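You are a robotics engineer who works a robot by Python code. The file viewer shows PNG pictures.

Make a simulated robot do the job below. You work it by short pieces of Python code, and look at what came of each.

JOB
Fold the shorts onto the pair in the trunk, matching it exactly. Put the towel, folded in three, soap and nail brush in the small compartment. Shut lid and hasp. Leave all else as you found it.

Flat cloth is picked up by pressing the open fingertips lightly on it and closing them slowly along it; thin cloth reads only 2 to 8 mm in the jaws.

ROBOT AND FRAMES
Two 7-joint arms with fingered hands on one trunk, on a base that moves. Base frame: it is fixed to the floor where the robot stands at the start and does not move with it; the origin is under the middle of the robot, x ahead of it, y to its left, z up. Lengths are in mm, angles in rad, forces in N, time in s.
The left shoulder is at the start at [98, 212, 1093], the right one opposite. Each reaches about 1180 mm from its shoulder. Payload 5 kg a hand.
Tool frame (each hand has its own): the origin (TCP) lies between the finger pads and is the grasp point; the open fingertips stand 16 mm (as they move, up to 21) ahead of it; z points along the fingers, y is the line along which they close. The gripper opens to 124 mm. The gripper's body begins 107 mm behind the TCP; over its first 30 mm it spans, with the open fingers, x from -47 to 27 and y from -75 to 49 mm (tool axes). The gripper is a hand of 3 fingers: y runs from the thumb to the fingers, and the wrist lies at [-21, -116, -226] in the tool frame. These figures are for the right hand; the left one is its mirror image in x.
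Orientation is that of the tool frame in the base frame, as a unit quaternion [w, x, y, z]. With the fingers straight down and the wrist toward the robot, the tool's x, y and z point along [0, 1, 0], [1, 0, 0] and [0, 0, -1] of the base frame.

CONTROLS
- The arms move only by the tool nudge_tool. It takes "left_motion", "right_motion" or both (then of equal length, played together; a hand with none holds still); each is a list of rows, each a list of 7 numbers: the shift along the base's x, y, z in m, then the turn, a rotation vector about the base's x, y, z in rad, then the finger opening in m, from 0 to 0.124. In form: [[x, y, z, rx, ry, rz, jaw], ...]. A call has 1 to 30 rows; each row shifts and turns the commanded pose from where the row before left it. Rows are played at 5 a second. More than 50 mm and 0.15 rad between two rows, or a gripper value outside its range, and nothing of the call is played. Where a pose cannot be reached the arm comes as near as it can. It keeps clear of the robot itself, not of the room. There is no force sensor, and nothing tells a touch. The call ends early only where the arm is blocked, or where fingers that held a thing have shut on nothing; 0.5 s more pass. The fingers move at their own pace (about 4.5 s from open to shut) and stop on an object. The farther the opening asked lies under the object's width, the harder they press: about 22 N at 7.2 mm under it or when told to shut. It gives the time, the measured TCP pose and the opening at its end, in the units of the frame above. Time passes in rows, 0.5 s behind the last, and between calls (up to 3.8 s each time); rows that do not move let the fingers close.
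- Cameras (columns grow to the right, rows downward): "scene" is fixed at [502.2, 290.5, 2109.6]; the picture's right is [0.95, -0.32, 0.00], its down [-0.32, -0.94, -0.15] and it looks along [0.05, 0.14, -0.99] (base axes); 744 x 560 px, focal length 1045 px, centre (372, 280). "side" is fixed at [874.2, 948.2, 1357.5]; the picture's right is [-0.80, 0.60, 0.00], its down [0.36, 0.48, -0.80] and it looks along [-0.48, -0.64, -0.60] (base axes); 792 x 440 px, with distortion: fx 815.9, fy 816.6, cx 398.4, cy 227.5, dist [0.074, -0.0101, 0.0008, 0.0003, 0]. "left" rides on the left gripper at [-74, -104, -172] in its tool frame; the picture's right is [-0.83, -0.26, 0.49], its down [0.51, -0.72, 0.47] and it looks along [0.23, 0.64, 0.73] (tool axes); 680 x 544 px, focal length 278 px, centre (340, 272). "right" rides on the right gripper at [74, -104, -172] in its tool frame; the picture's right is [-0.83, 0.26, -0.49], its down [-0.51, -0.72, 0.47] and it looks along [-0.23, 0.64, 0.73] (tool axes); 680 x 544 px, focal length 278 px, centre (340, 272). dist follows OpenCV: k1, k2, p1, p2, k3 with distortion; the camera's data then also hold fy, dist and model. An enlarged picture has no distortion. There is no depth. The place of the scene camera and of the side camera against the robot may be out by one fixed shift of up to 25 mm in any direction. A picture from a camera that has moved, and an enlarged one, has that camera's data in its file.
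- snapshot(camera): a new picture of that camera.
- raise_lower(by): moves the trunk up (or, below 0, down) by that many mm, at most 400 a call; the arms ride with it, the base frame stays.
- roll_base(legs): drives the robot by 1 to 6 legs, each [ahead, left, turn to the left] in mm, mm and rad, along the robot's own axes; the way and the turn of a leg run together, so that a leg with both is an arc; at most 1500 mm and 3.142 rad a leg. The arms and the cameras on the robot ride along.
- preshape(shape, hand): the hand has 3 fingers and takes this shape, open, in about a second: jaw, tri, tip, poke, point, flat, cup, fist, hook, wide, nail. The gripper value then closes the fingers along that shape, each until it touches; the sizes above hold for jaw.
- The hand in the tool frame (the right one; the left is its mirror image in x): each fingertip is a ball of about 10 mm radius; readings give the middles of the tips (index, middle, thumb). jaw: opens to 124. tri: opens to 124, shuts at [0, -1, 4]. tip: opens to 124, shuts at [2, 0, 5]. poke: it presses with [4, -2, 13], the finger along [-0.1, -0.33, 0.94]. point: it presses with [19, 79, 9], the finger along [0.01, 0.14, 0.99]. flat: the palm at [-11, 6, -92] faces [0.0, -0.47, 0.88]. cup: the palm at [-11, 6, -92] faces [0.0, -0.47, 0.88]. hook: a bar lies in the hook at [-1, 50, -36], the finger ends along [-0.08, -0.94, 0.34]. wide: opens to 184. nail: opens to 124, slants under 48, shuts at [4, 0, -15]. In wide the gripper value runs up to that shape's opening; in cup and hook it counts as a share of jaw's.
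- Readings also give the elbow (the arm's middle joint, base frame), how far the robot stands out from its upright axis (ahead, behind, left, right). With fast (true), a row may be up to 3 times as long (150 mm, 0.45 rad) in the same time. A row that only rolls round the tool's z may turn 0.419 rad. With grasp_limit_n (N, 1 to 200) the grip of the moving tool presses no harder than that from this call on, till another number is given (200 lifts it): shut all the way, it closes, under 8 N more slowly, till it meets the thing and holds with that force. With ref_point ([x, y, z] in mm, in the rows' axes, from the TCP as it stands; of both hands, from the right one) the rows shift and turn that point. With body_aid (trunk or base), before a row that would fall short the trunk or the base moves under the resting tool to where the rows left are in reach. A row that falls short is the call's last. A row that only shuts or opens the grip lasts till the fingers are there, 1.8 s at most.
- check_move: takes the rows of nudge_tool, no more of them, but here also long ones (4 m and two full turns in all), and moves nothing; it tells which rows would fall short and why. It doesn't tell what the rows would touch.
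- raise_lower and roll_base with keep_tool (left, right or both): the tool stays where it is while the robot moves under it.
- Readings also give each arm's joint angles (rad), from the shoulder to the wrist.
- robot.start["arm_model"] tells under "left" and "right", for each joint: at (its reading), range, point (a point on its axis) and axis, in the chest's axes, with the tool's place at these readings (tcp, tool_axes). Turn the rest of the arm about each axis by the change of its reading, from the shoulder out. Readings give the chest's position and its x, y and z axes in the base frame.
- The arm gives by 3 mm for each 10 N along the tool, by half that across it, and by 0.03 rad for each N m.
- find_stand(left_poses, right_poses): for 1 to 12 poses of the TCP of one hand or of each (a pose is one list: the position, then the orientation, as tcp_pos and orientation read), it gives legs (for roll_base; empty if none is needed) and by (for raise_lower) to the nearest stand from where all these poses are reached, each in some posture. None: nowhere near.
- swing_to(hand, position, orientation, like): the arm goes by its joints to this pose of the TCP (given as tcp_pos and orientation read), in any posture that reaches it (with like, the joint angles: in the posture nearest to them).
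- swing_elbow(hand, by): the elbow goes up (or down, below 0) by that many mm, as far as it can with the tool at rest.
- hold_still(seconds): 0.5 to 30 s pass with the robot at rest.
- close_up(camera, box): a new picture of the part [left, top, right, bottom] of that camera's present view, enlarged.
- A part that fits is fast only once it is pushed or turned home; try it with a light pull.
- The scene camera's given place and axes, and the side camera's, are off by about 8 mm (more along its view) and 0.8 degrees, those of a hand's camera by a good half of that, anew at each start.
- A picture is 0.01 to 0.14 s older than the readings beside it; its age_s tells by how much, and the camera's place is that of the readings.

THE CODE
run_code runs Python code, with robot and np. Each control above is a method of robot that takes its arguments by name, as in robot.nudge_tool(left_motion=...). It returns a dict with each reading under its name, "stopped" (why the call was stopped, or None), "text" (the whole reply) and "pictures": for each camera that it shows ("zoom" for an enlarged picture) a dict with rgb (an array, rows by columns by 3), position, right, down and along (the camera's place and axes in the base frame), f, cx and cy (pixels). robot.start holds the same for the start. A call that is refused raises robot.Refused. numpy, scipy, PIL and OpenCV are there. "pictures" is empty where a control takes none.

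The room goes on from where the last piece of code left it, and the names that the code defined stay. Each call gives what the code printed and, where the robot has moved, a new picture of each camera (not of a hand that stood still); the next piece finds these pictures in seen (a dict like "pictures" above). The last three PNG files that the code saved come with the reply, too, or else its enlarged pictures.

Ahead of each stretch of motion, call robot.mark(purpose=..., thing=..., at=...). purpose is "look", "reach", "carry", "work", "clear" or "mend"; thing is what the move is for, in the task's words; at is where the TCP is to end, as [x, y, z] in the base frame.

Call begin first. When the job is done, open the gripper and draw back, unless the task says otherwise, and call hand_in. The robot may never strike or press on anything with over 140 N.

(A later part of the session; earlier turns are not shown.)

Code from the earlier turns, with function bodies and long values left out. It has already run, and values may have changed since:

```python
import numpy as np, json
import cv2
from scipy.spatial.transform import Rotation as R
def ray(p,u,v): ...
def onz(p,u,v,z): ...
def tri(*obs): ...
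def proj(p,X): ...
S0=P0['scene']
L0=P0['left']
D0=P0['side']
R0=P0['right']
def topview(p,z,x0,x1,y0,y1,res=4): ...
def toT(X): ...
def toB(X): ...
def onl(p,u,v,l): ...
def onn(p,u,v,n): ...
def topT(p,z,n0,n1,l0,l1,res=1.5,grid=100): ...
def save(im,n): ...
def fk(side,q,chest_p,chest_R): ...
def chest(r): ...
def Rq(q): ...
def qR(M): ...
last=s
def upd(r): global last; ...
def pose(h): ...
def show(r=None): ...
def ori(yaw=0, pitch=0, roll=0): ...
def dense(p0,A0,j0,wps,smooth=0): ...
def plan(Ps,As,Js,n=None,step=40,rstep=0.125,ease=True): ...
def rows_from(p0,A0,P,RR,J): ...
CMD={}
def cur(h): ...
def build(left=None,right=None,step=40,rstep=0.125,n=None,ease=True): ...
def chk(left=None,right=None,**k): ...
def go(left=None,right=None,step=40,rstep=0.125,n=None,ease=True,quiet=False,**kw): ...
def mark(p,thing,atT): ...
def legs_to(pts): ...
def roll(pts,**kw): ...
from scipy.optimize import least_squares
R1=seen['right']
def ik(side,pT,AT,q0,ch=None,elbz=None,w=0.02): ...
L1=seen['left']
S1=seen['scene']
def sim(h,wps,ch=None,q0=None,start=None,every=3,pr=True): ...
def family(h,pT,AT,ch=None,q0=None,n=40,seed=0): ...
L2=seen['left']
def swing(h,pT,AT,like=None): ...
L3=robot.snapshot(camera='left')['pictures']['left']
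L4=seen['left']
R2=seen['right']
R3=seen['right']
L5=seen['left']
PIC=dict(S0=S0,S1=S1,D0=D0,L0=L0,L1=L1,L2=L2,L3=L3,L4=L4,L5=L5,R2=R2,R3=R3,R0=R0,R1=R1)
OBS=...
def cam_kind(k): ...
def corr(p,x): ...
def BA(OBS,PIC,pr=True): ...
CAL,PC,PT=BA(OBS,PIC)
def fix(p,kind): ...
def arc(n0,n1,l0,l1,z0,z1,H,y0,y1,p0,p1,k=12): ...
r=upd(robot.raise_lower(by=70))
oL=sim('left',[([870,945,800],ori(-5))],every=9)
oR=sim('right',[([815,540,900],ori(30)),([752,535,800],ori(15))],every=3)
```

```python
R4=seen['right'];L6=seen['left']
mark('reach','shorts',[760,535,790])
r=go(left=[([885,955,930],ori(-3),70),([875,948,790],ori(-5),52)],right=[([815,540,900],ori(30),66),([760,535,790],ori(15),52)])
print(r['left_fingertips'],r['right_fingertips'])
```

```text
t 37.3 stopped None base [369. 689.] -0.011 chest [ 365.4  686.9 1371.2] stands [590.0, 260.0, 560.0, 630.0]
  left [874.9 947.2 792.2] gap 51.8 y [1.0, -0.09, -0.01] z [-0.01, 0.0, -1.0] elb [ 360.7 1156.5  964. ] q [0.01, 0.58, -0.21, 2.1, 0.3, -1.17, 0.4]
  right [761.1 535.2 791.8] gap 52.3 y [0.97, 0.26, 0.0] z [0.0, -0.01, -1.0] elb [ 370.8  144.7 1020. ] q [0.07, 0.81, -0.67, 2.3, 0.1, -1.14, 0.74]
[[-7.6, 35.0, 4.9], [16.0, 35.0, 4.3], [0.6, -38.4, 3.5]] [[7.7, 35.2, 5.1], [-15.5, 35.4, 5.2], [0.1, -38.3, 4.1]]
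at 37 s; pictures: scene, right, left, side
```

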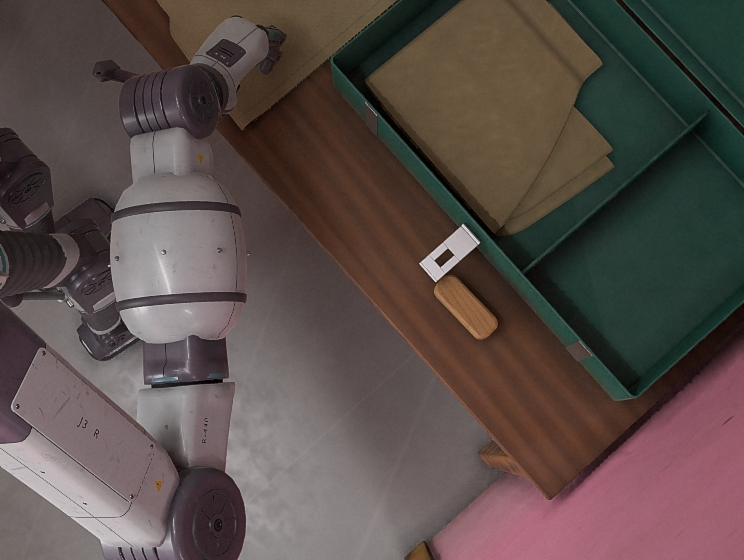

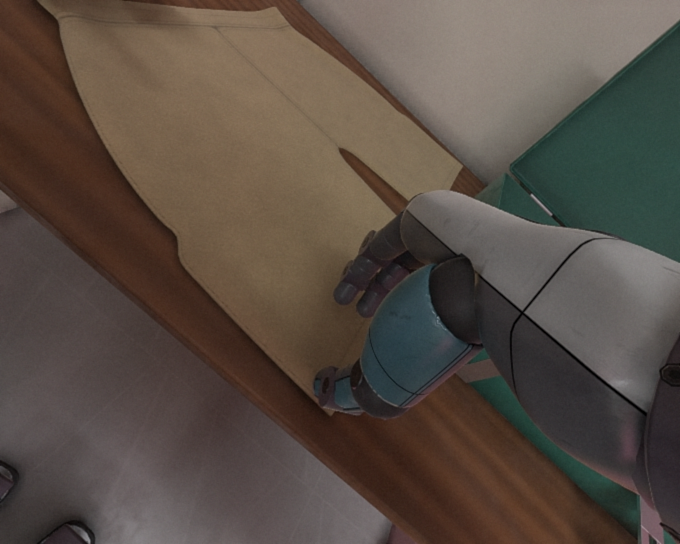

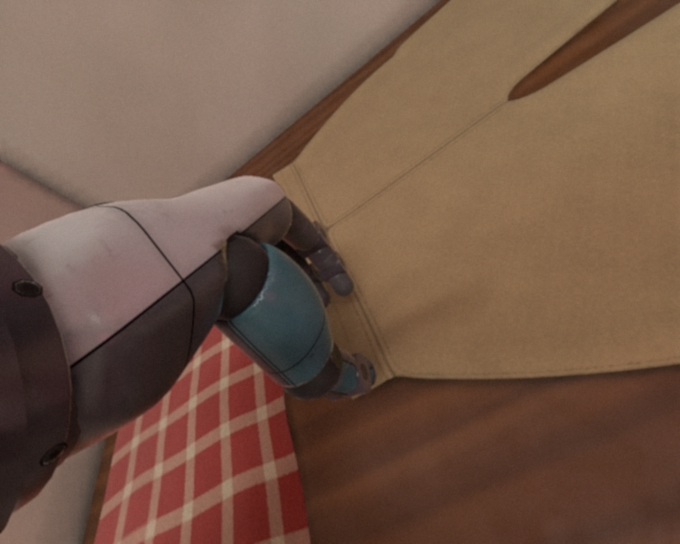

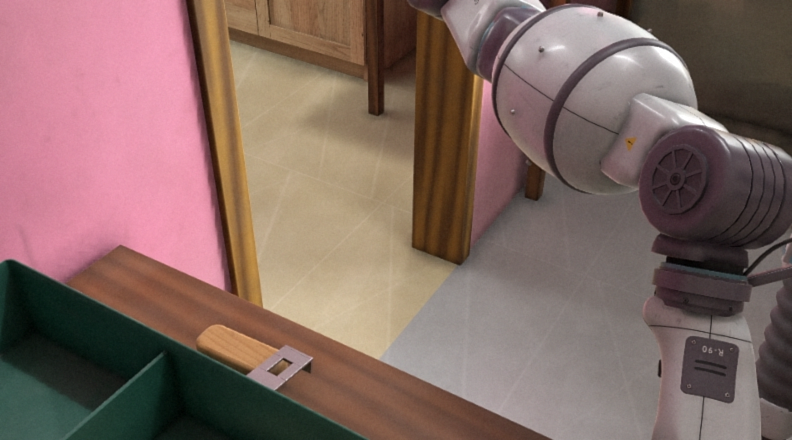

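```python
R5=seen['right'];L7=seen['left']
PIC.update(R4=R4,L6=L6,R5=R5,L7=L7)
OBS['crotch'].update(R4=(307,343),L6=(612,293),R5=(339,147),L7=(508,99))
OBS['hemNo'].update(R4=(52,399),R5=(331,415))
OBS['hemFo'].update(R4=(431,484),L6=(576,152),R5=(462,166))
OBS['waistN'].update(R4=(262,204),L6=(511,513))
OBS['waistF'].update(L6=(403,292),R5=(276,7))
OBS['seam']=dict(L5=(456,344),L6=(465,360),L7=(329,230),R5=(216,28),R3=(339,238),R4=(329,253),L2=(345,335),L3=(199,449))
OBS['bandN']=dict(L5=(539,502),L6=(542,504),L7=(396,376),L2=(403,402),L4=(284,466),R3=(265,195),R4=(257,215))
CAL,PC,PT=BA(OBS,PIC,pr=False)
for k in CAL: print(k,CAL[k][:3],np.round(np.degrees(CAL[k][3:]),2).tolist())
for k in ['crotch','seam','bandN','hemNo','hemFo','waistN','waistF','tabFR','twNR']: print(k,PT[k])
def marks(im,pts,n1,l1,res,col=(255,0,0),rad=10):
    for p in pts: cv2.circle(im,(int(round((l1-p[1])/res)),int(round((n1-p[0])/res))),int(rad/res),col,1)
    return im
def tips(h):
    p,A=pose(h);return [p+A@np.array(t) for t in last[h+'_fingertips']]
a=marks(topT(PC['L7'],742,680,1000,750,1100,res=0.6,grid=50),tips('left'),1000,1100,0.6)
b=marks(topT(PC['R5'],742,680,1000,400,750,res=0.6,grid=50),tips('right'),1000,750,0.6)
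save(np.hstack([a,b]),'top');print(tips('left'),tips('right'))
```

```text
L [-4.5 -0.  -0.7] [0.23, -0.33, -0.71]
R [-1.   0.4  0.8] [0.17, 0.06, 0.54]
S [ 1.9 -4.2  2.3] [0.23, -0.04, -0.18]
D [-1.9 17.5 -8.3] [-0.19, -0.29, -0.5]
crotch [1042.5  683.6  740.8]
seam [1042.2  931.4  743. ]
bandN [843.6 938.5 743.7]
hemNo [723.8 497.4 745.3]
hemFo [1350.6  494.4  747.7]
waistN [844.  976.8 747.6]
waistF [1232.5  973.1  757.8]
tabFR [ 700.4 -137.5  737.5]
twNR [ 745.7 1050.2  739.4]
[array([909.1, 936.7, 787.1]), array([911.1, 960.2, 787.7]), array([836.7, 951.1, 788.9])] [array([793.1, 551.6, 786.7]), array([799.3, 529.2, 786.8]), array([724. , 525.4, 787.6])]
at 37 s; pictures: top.png
```

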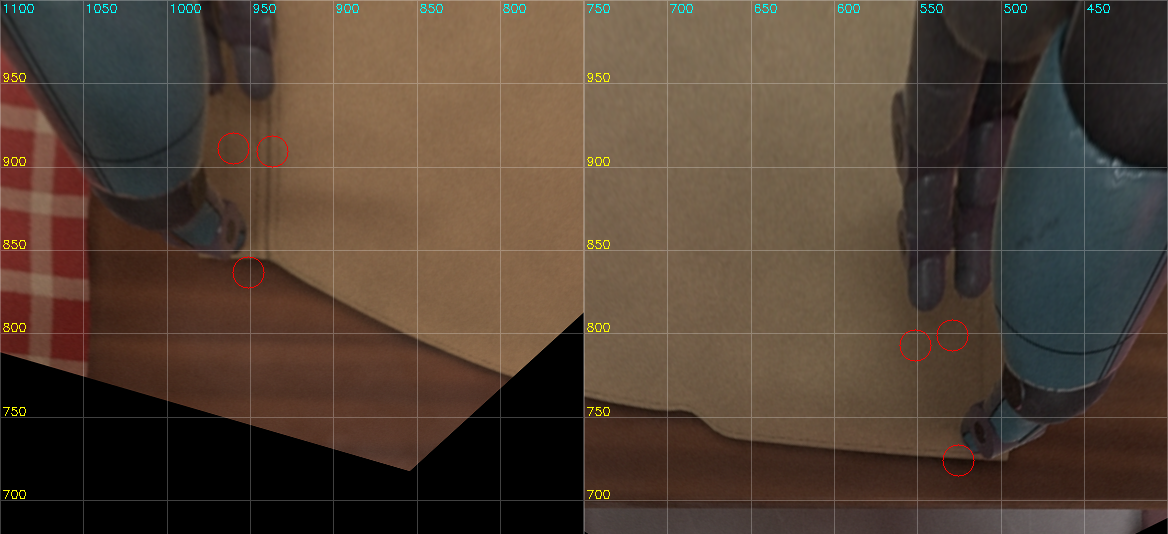

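```python
mark('reach','shorts',[754,533,754])
r=go(left=[([873,950,765],None,44),([873,950,754],)],right=[([754,533,765],None,44),([754,533,754],)],step=10)
print(r['left_fingertips'],r['right_fingertips'])
```

```text
t 38.8 stopped None base [369. 689.] -0.011 chest [ 364.8  687.1 1371.2] stands [580.0, 260.0, 550.0, 630.0]
  left [873.5 949.7 756.1] gap 44.6 y [1.0, -0.09, -0.0] z [-0.0, 0.0, -1.0] elb [ 352.7 1150.1  961.1] q [-0.0, 0.57, -0.22, 2.04, 0.27, -1.09, 0.39]
  right [755.2 532.6 756.9] gap 43.7 y [0.97, 0.26, 0.0] z [0.01, -0.01, -1.0] elb [ 358.   150.1 1016. ] q [0.03, 0.79, -0.68, 2.24, 0.05, -1.06, 0.74]
[[-8.7, 32.0, 4.7], [16.2, 31.8, 5.1], [0.5, -32.6, 3.8]] [[7.6, 32.3, 5.1], [-16.2, 32.8, 5.0], [-0.1, -31.7, 3.8]]
at 39 s; pictures: scene, right, left, side
```

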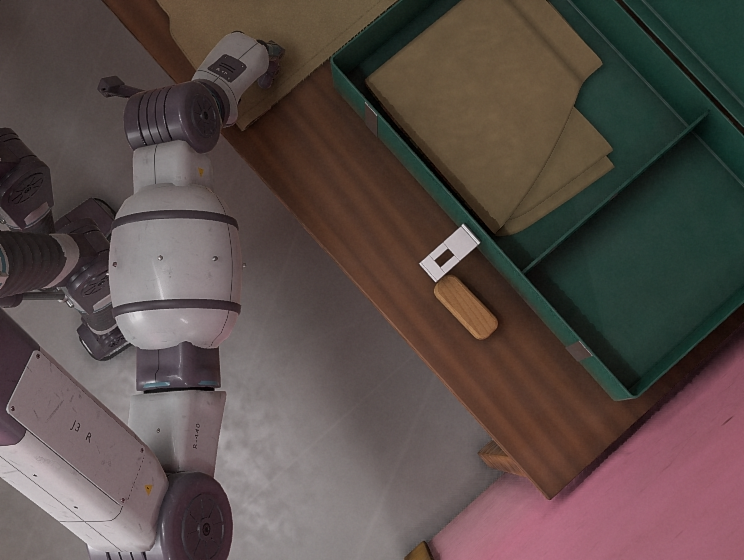

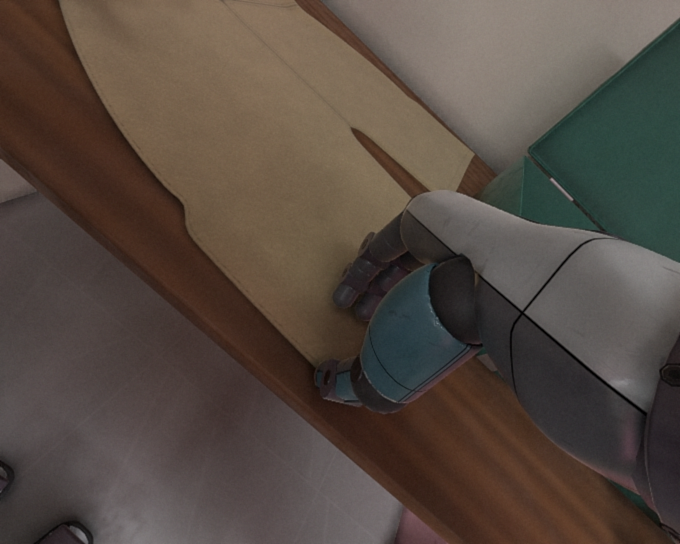

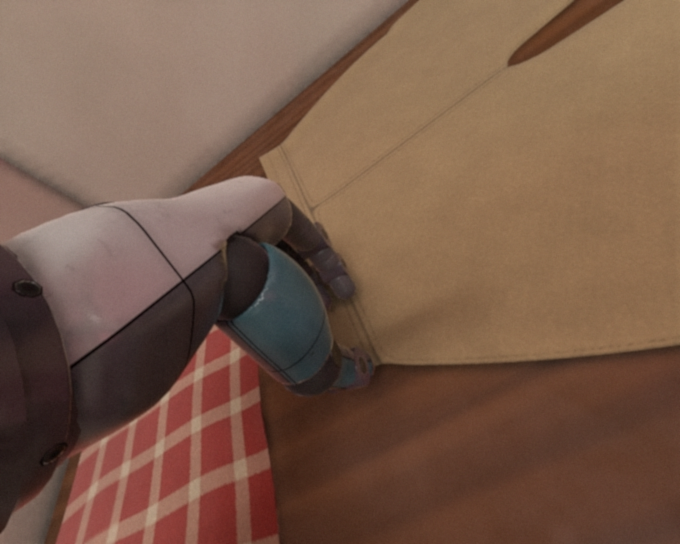

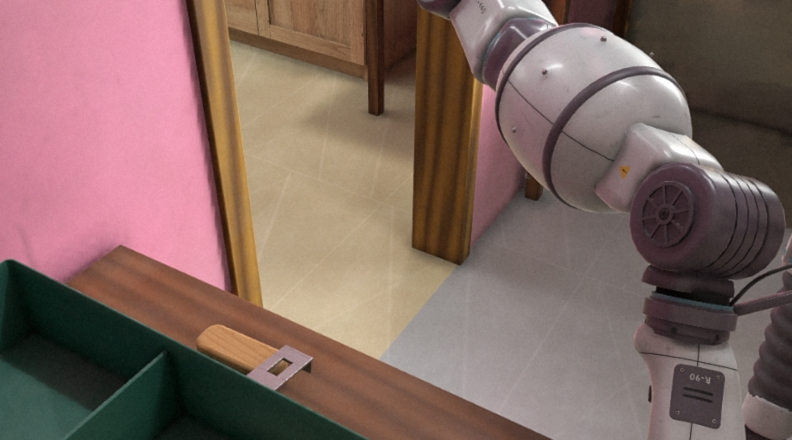

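```python
r=go(left=[([873,950,750],)],right=[([754,533,750],)],step=10)
print(r['left_fingertips'],r['right_fingertips'])
save(np.hstack([robot.close_up(camera='left',box=[270,250,470,410])['pictures']['zoom']['rgb'],robot.close_up(camera='right',box=[230,260,430,420])['pictures']['zoom']['rgb']]),'z1')
```

```text
t 39.5 stopped None base [369. 689.] -0.011 chest [ 363.9  686.7 1371.3] stands [580.0, 260.0, 550.0, 630.0]
  left [873.6 949.5 754.7] gap 44.6 y [1.0, -0.09, 0.0] z [0.0, 0.0, -1.0] elb [ 351.  1148.5  959.9] q [-0.01, 0.57, -0.22, 2.04, 0.27, -1.08, 0.39]
  right [755.6 532.7 756. ] gap 44.3 y [0.97, 0.26, 0.01] z [0.02, -0.01, -1.0] elb [ 356.2  150.9 1015.9] q [0.03, 0.79, -0.68, 2.23, 0.04, -1.05, 0.75]
[[-7.6, 30.9, 4.6], [16.2, 31.8, 5.1], [0.5, -32.6, 3.8]] [[9.1, 30.9, 4.8], [-16.2, 32.8, 5.0], [0.3, -32.8, 4.5]]
at 39 s; pictures: scene, side, z1.png
```

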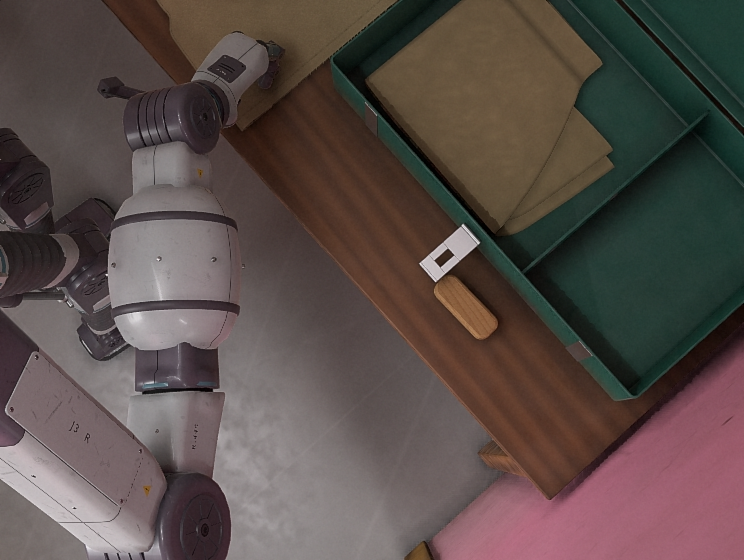

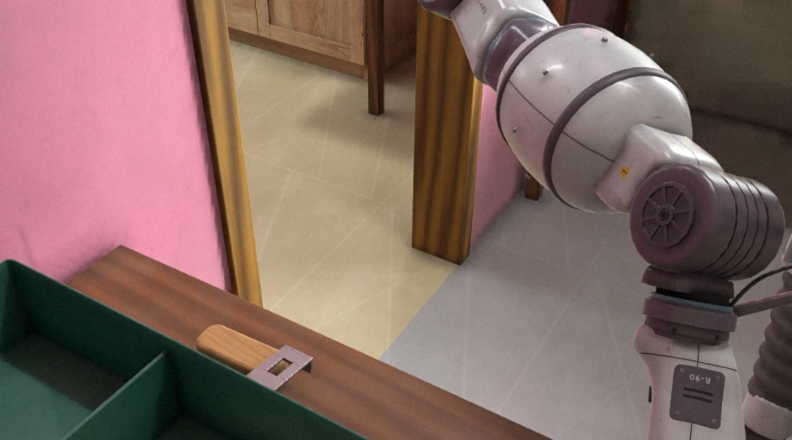

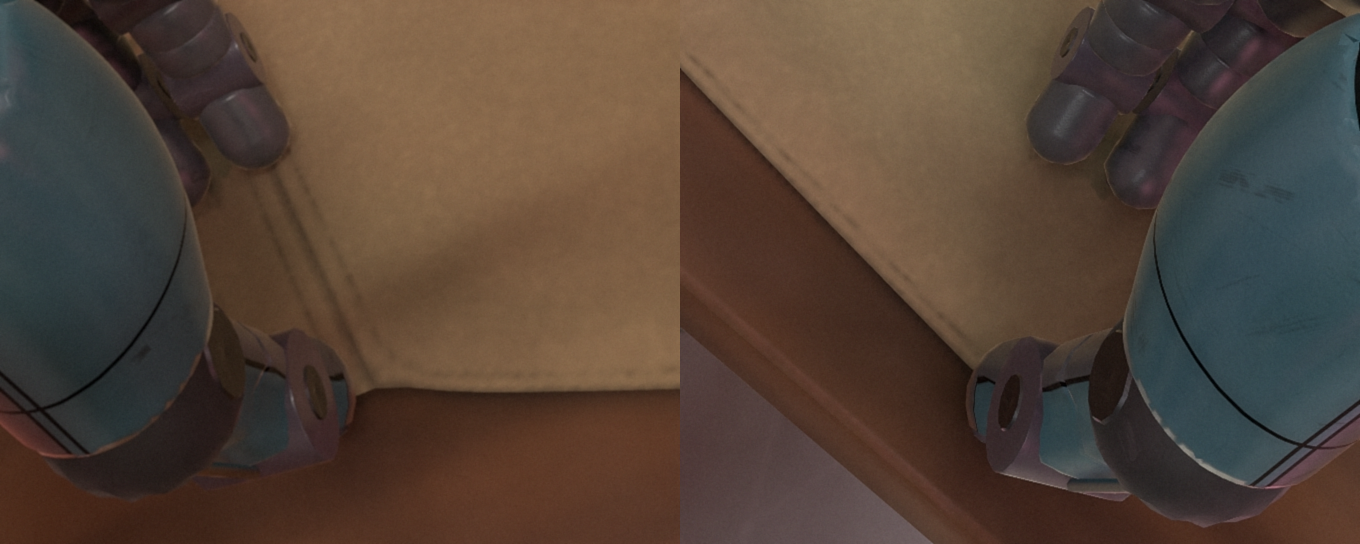

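```python
mark('work','shorts',[768,537,785])
r=go(left=[([887,949,750.5],None,0)],right=[([768,537,751.5],None,0)],n=11,ease=False,quiet=True)
r=go(left=[(None,None,0)],right=[(None,None,0)],n=2)
def zz(bl=[250,230,450,390],br=[230,230,430,390],name='z1'):
    save(np.hstack([robot.close_up(camera='left',box=bl)['pictures']['zoom']['rgb'],robot.close_up(camera='right',box=br)['pictures']['zoom']['rgb']]),name)
zz(name='z1')
r=go(left=[([890,949,775],)],right=[([772,537,788],)],n=4)
zz(name='z2')
```

```text
t 42.8 stopped None base [369. 689.] -0.011 chest [ 364.5  686.6 1370.5] stands [580.0, 260.0, 550.0, 620.0]
  left [886.5 947.4 754.3] gap 10.6 y [1.0, -0.09, -0.0] z [-0.0, -0.0, -1.0] elb [ 365.  1145.9  957.2] q [0.03, 0.56, -0.23, 2.01, 0.28, -1.09, 0.38]
  right [768.4 536.3 755.9] gap 9.9 y [0.97, 0.26, 0.01] z [0.01, -0.0, -1.0] elb [ 369.9  154.7 1010.8] q [0.07, 0.78, -0.69, 2.22, 0.07, -1.07, 0.74]
t 44.3 stopped None base [369. 689.] -0.011 chest [ 365.6  686.8 1370.7] stands [590.0, 260.0, 550.0, 630.0]
  left [890.6 948.1 777.1] gap 10.1 y [1.0, -0.09, -0.0] z [-0.0, 0.0, -1.0] elb [ 372.2 1150.5  959.1] q [0.04, 0.57, -0.22, 2.05, 0.29, -1.14, 0.39]
  right [772.8 536.  789.8] gap 9.8 y [0.97, 0.26, 0.0] z [0.01, -0.01, -1.0] elb [ 379.1  148.7 1016. ] q [0.09, 0.8, -0.67, 2.28, 0.11, -1.14, 0.73]
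at 45 s; pictures: scene, right, left, side, z1.png, z2.png
```

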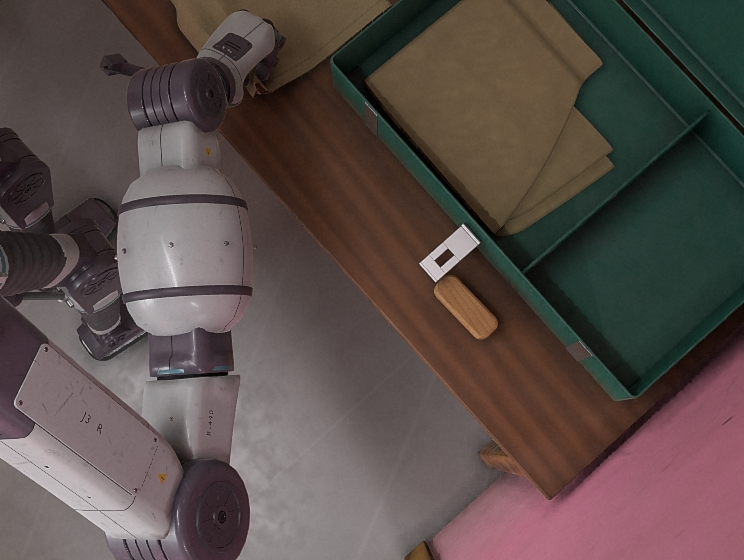

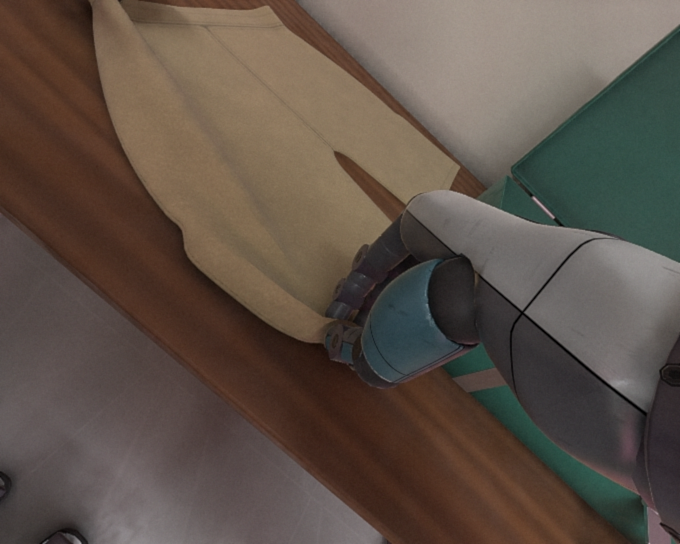

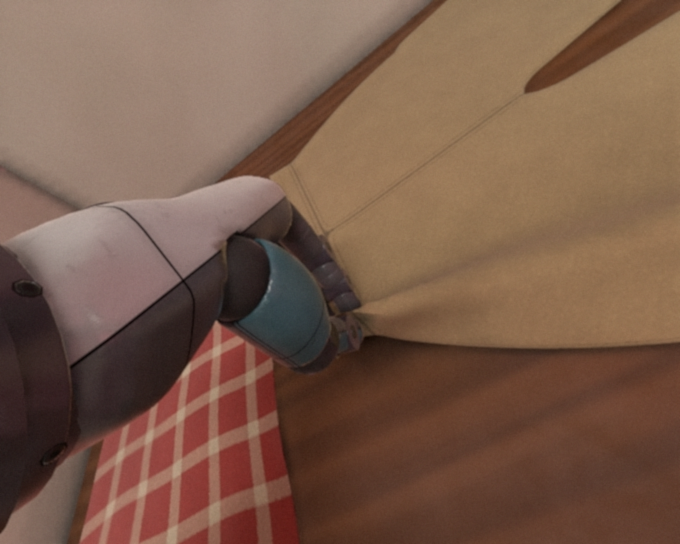

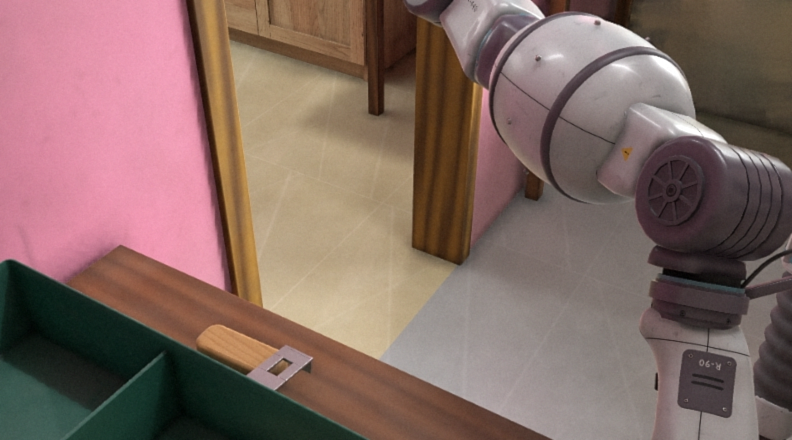

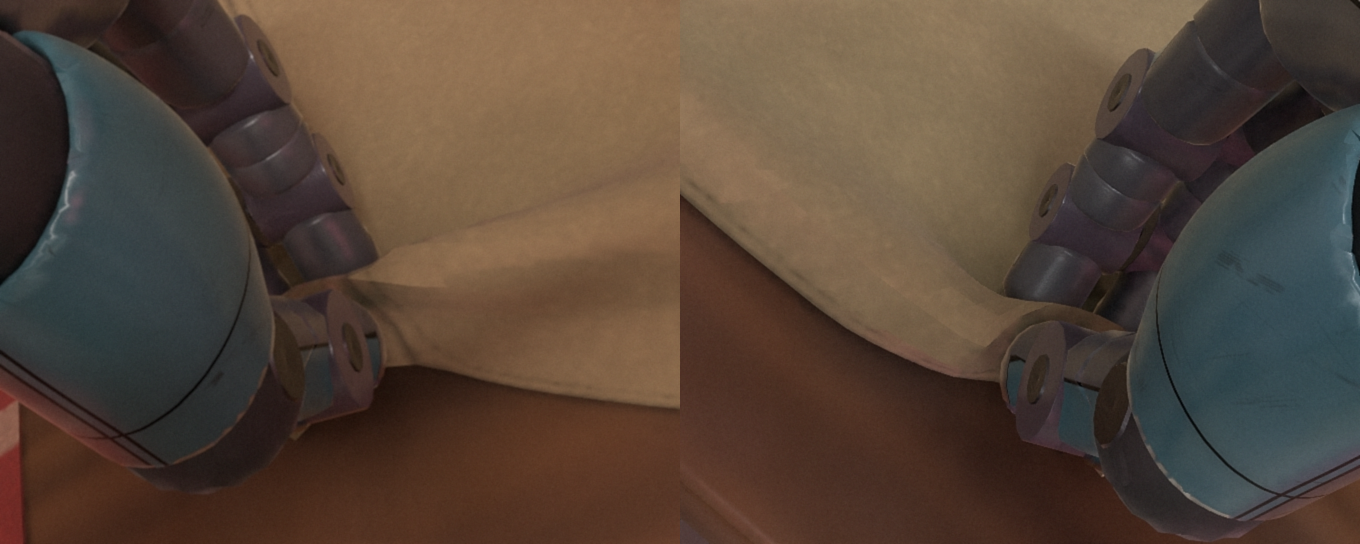

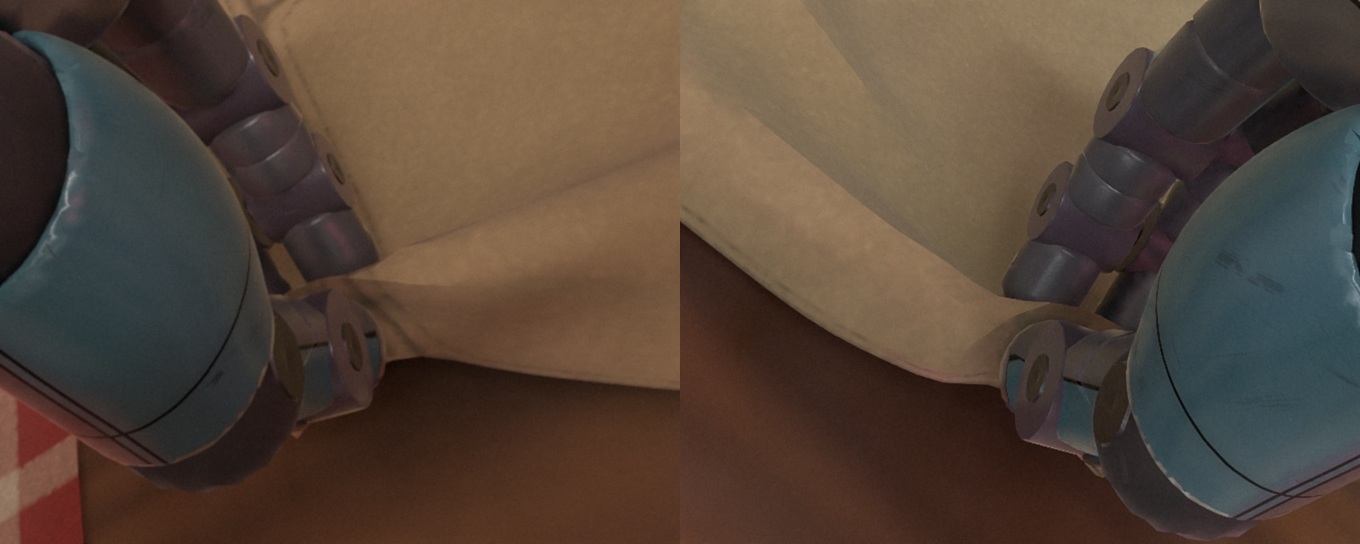

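```python
aL=arc(890,1165,949,947,775,785,85,-5,8,0,0)
aR=arc(772,1275,537,537,788,790,165,15,-15,0,0)
chk(left=aL,right=aR,step=30)
mark('work','shorts',aR[-1][0])
r=go(left=aL,right=aR,step=30)
```

```text
23 rows: every row is in reach
t 50.1 stopped None base [369. 689.] -0.011 chest [ 365.2  687.1 1371.2] stands [970.0, 260.0, 440.0, 360.0]
  left [1165.4  946.3  786.5] gap 9.8 y [0.99, 0.14, 0.0] z [0.0, 0.0, -1.0] elb [ 615.9 1043.9  972.1] q [0.62, 0.34, -0.32, 1.39, 0.18, -1.13, 0.42]
  right [1275.7  536.2  792. ] gap 9.4 y [0.97, -0.26, 0.0] z [-0.0, -0.01, -1.0] elb [ 739.8  408.7 1055. ] q [0.96, 0.18, -0.64, 0.93, 0.13, -1.05, 0.74]
at 50 s; pictures: scene, right, left, side
```

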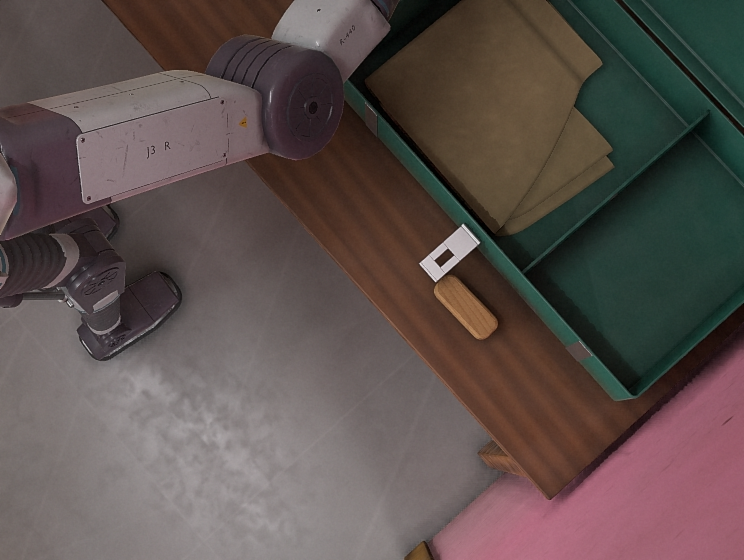

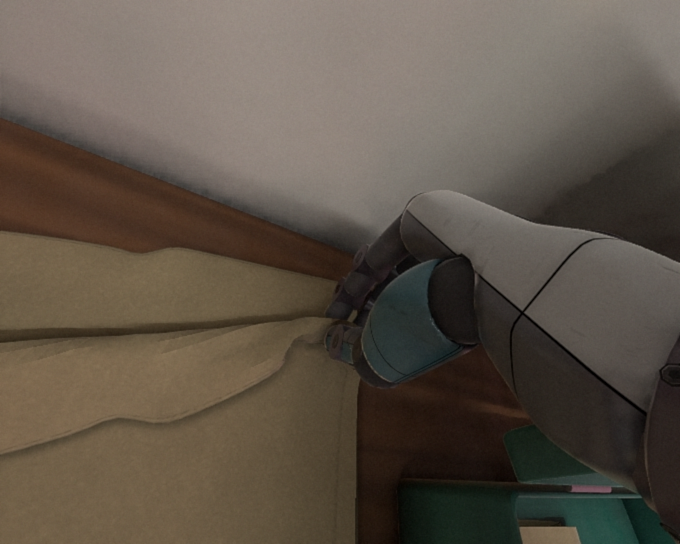

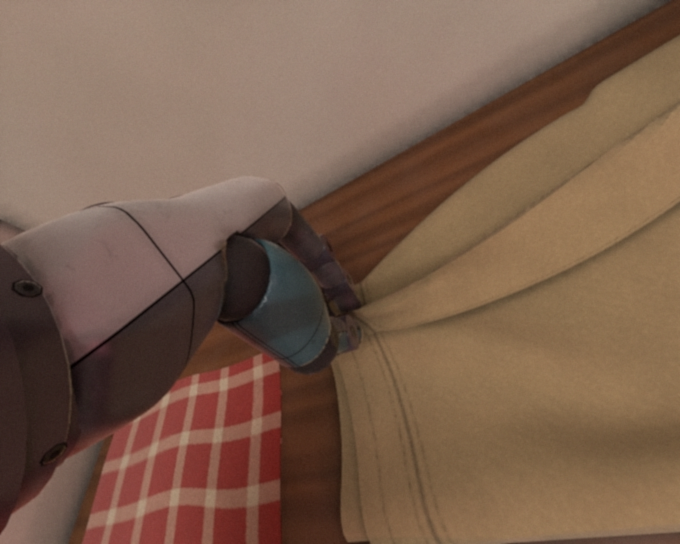

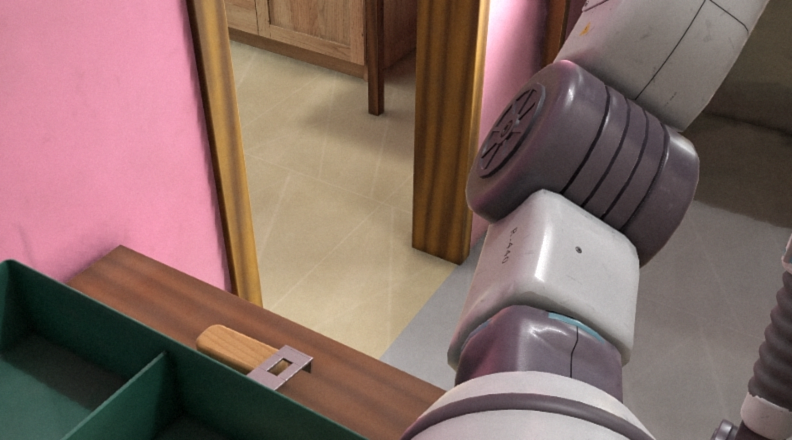

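```python
def two(z=750,n0=950,n1=1420,l0=400,l1=1100,res=0.7,name='top',pl=None,pr=None):
    pl=pl or robot.snapshot(camera='left')['pictures']['left'];pr=pr or robot.snapshot(camera='right')['pictures']['right']
    a=topT(fix(pl,'L'),z,n0,n1,l0,l1,res=res,grid=50);b=topT(fix(pr,'R'),z,n0,n1,l0,l1,res=res,grid=50)
    im=np.vstack([a,b]);im=np.clip(255*(im/255.)**0.8*1.15,0,255).astype(np.uint8)
    save(im,name);return pl,pr
L8,R6=two(z=750,pl=seen['left'],pr=seen['right'])
zz([250,230,500,430],[180,230,430,430],'z1')
```

```text
at 50 s; pictures: top.png, z1.png
```

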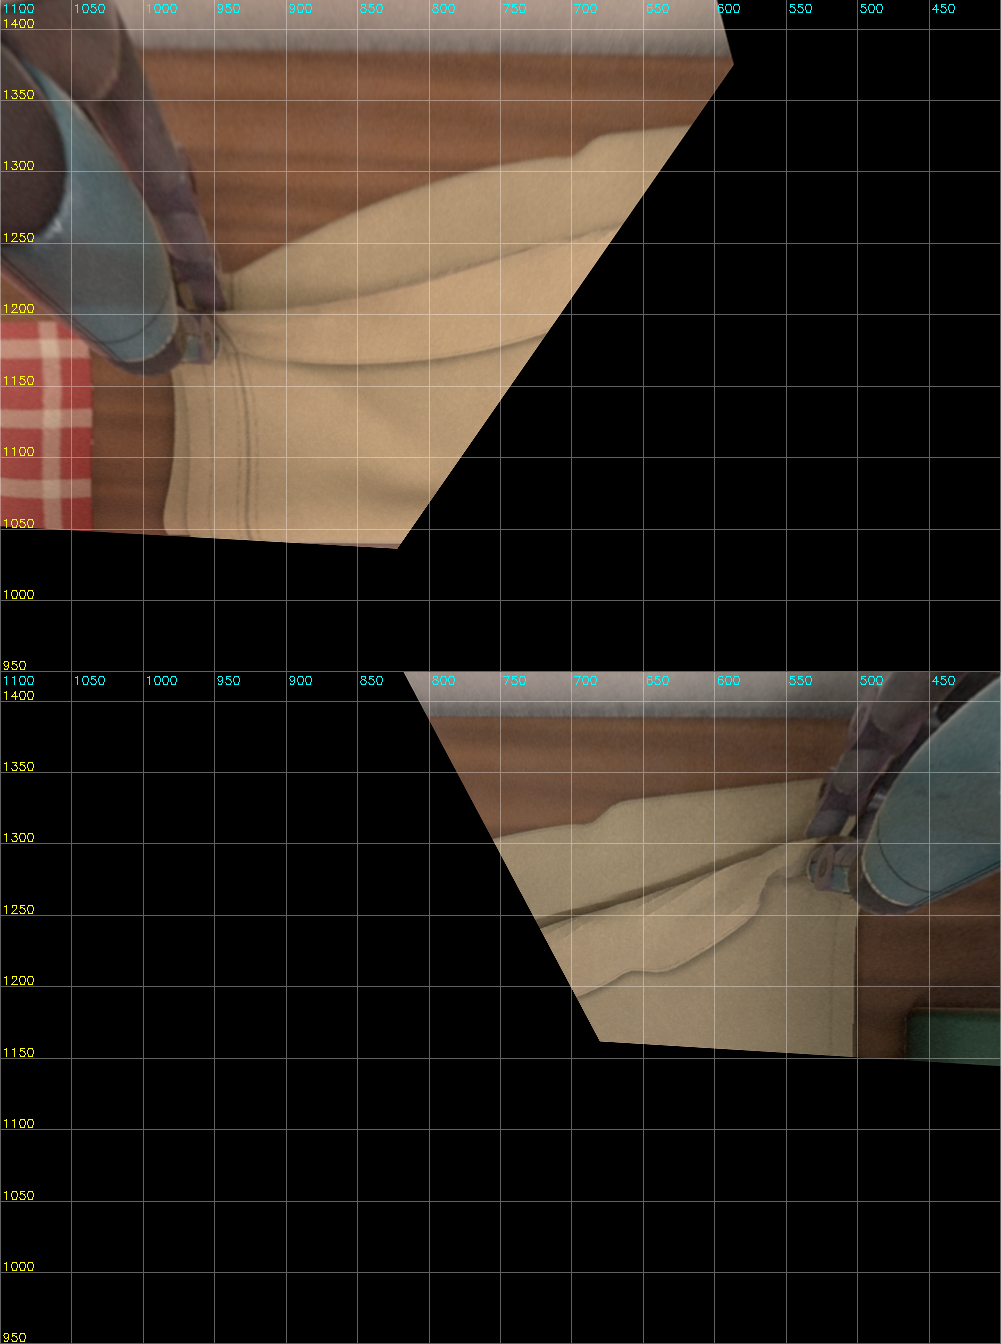

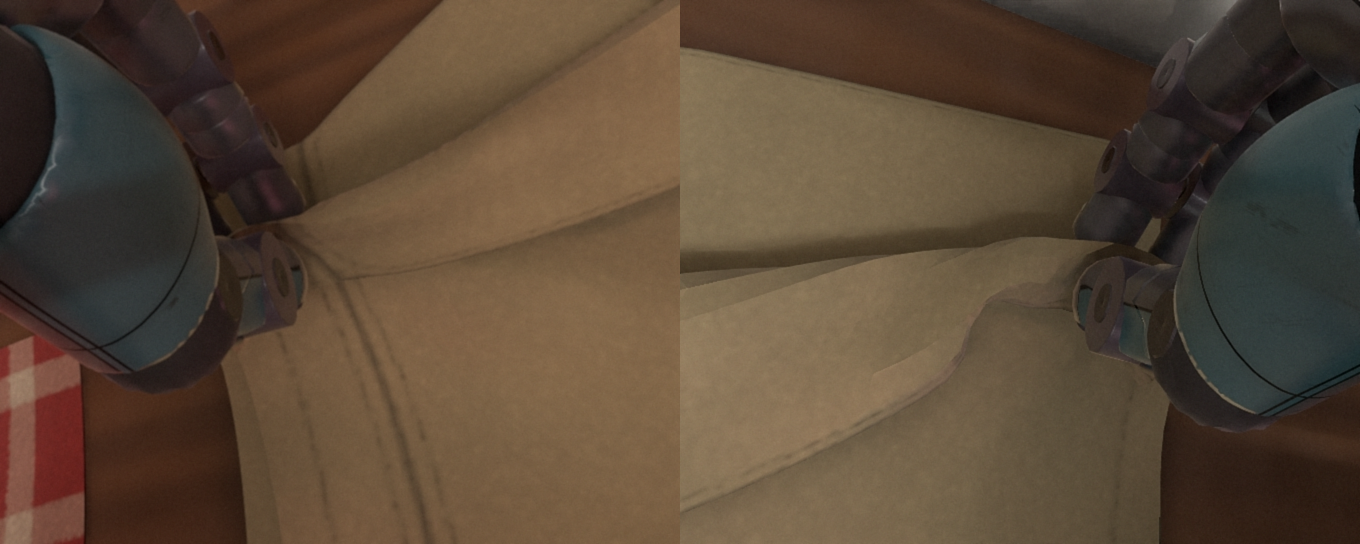

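```python
mark('clear','shorts',[1275,540,860])
r=go(left=[([1170,947,782],None,50)],right=[([1279,537,786],None,50)],n=8,ease=False,quiet=True)
zz([250,230,500,430],[180,230,430,430],'z1')
r=go(left=[([1172,947,850],None,56)],right=[([1277,540,855],None,56)],step=25)
```

```text
t 54.9 stopped None base [369. 689.] -0.011 chest [ 365.2  686.8 1371.1] stands [990.0, 260.0, 450.0, 380.0]
  left [1172.4  945.5  851. ] gap 54.7 y [0.99, 0.14, 0.0] z [0.0, 0.0, -1.0] elb [ 632.8 1049.5  984.1] q [0.66, 0.35, -0.3, 1.48, 0.21, -1.25, 0.41]
  right [1277.8  539.2  855.8] gap 54.2 y [0.97, -0.26, 0.0] z [-0.0, -0.01, -1.0] elb [ 746.5  393.9 1064.9] q [0.99, 0.21, -0.64, 1.05, 0.16, -1.18, 0.73]
at 55 s; pictures: scene, right, left, side, z1.png
```

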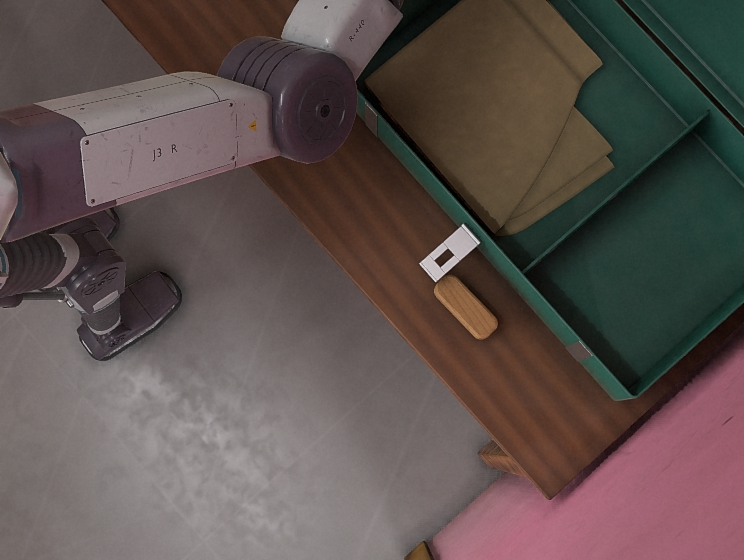

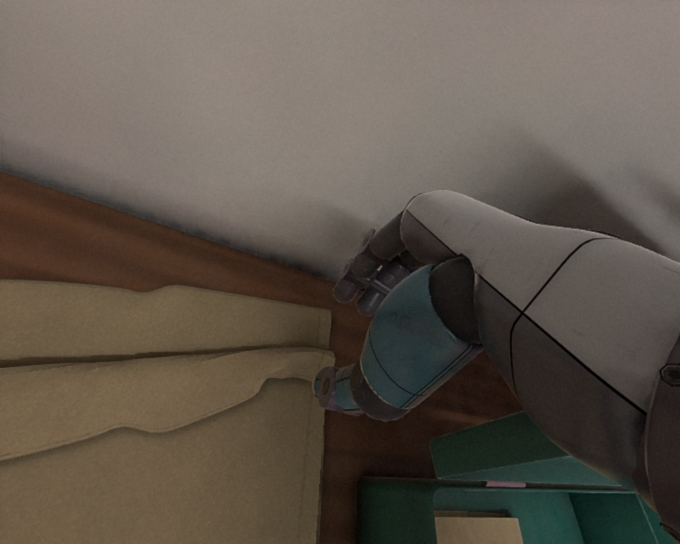

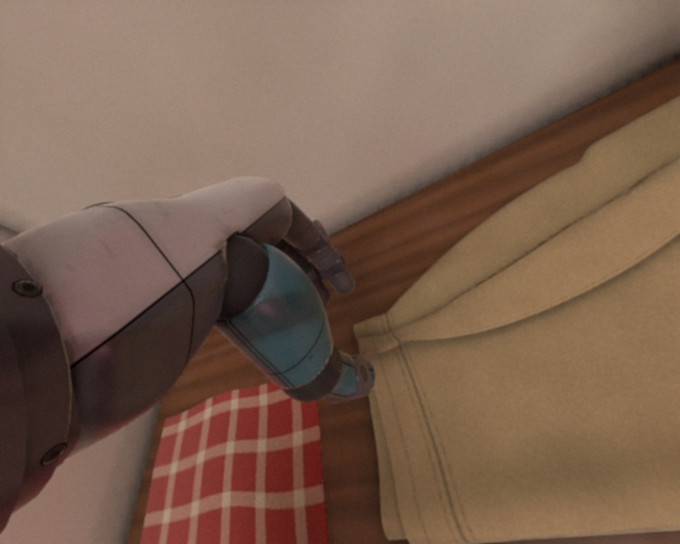

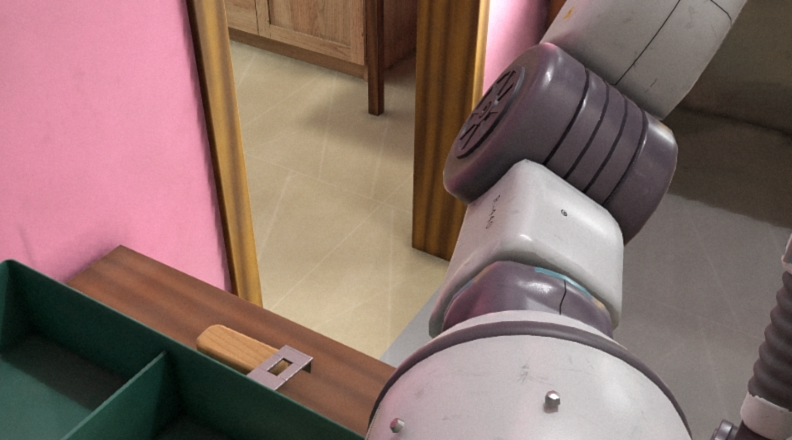

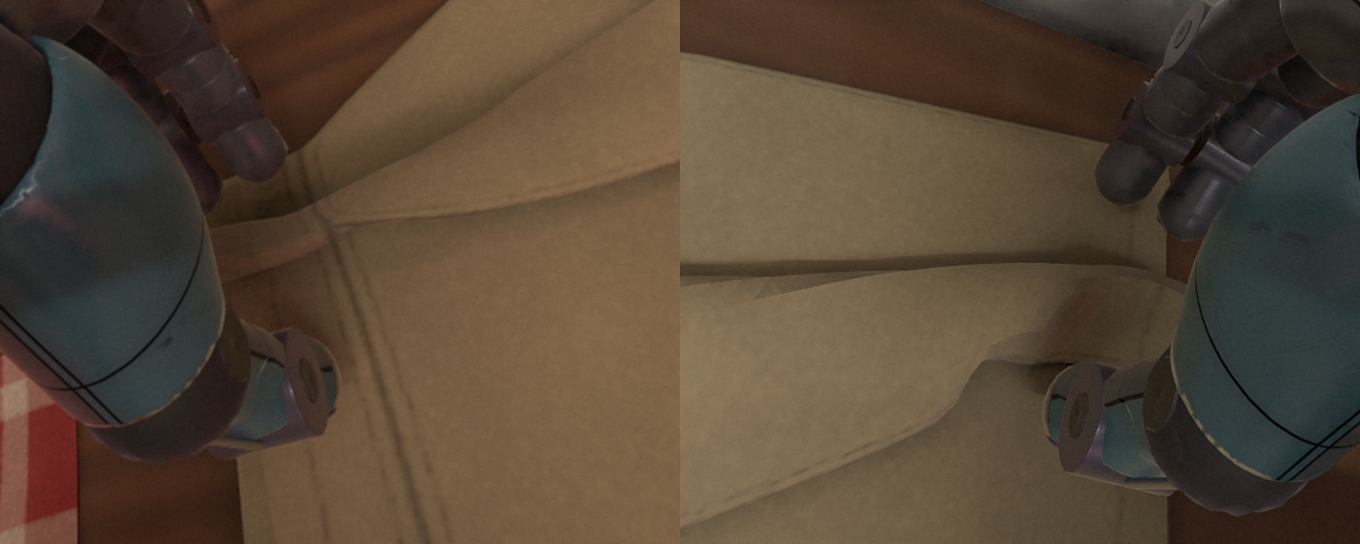

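```python
L9,R7=two(z=755,pl=seen['left'],pr=seen['right'],n0=1000)
def t3(*o): 
    X,e=tri(*[(fix(p,k),u,v) for p,k,u,v in o]);return toT(X),e
print('cuff step',t3((R6,'R',120,419),(R7,'R',125,428)))
print('cuff kink',t3((R6,'R',289,345),(R7,'R',266,378)))
print('bottom step',t3((R6,'R',170,248),(R7,'R',175,285),(L8,'L',597,85),(L9,'L',597,142)))
print('waist fold',t3((L8,'L',343,538),(L9,'L',384,537)))
```

```text
cuff step (array([1221.4,  672.5,  593.6]), [0.8, 0.8])
cuff kink (array([1245.5,  586.6,  817.8]), [2.4, 2.4])
bottom step (array([1333.3,  670.5,  741.9]), [2.8, 2.4, 2.9, 2.5])
waist fold (array([1047.4,  982.6,  755. ]), [1.2, 1.2])
at 55 s; pictures: top.png
```

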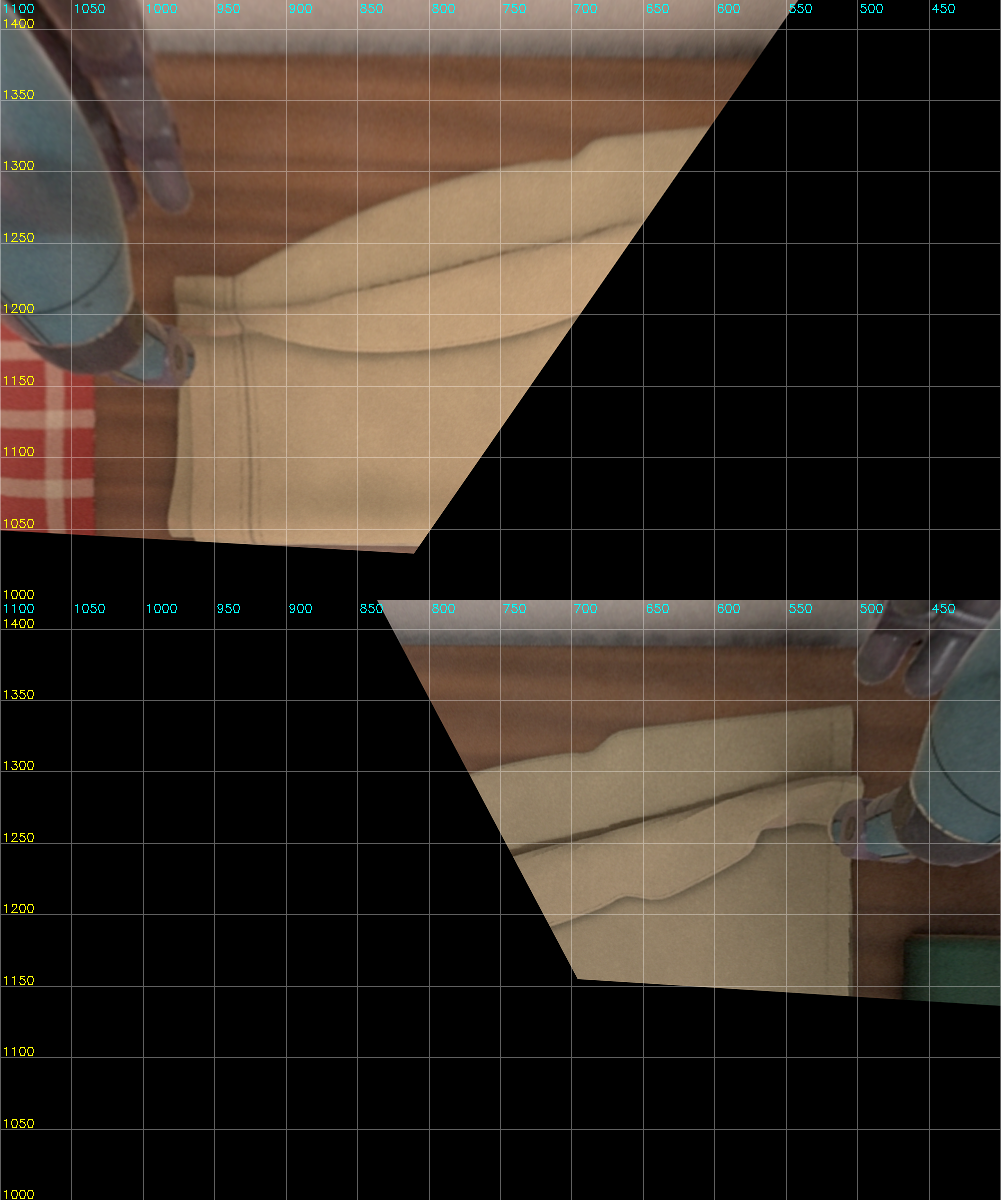

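```python
mark('mend','shorts',[1189,607,760])
r=go(left=[([1145,850,810],ori(8,7),12),([1141,830,775],ori(8,7),8),([1141,830,758.5],)],right=[([1200,595,810],ori(6,7),12),([1189,607,775],ori(8,7),8),([1189,607,760],)],step=18)
print(tips('left'),tips('right'))
zz([250,200,500,400],[180,200,430,400],'z1')
```

```text
t 57.7 stopped None base [369. 689.] -0.011 chest [ 365.1  686.8 1371. ] stands [880.0, 260.0, 380.0, 420.0]
  left [1140.5  829.   760. ] gap 8.5 y [0.98, 0.14, 0.12] z [0.12, 0.02, -0.99] elb [584.1 984.5 939. ] q [0.53, 0.22, -0.41, 1.47, -0.08, -1.06, 0.6]
  right [1190.   606.7  762.3] gap 7.4 y [0.98, 0.13, 0.12] z [0.12, 0.01, -0.99] elb [663.8 355.4 998.1] q [0.77, 0.3, -0.74, 1.27, 0.21, -0.89, 0.55]
[array([1155.5,  822.1,  756.5]), array([1151.7,  845.1,  757.2]), array([1127.6,  826.7,  755.4])] [array([1202.5,  617.4,  758.4]), array([1206.1,  593. ,  759.1]), array([1176.4,  604.4,  757.6])]
at 58 s; pictures: scene, right, left, side, z1.png
```

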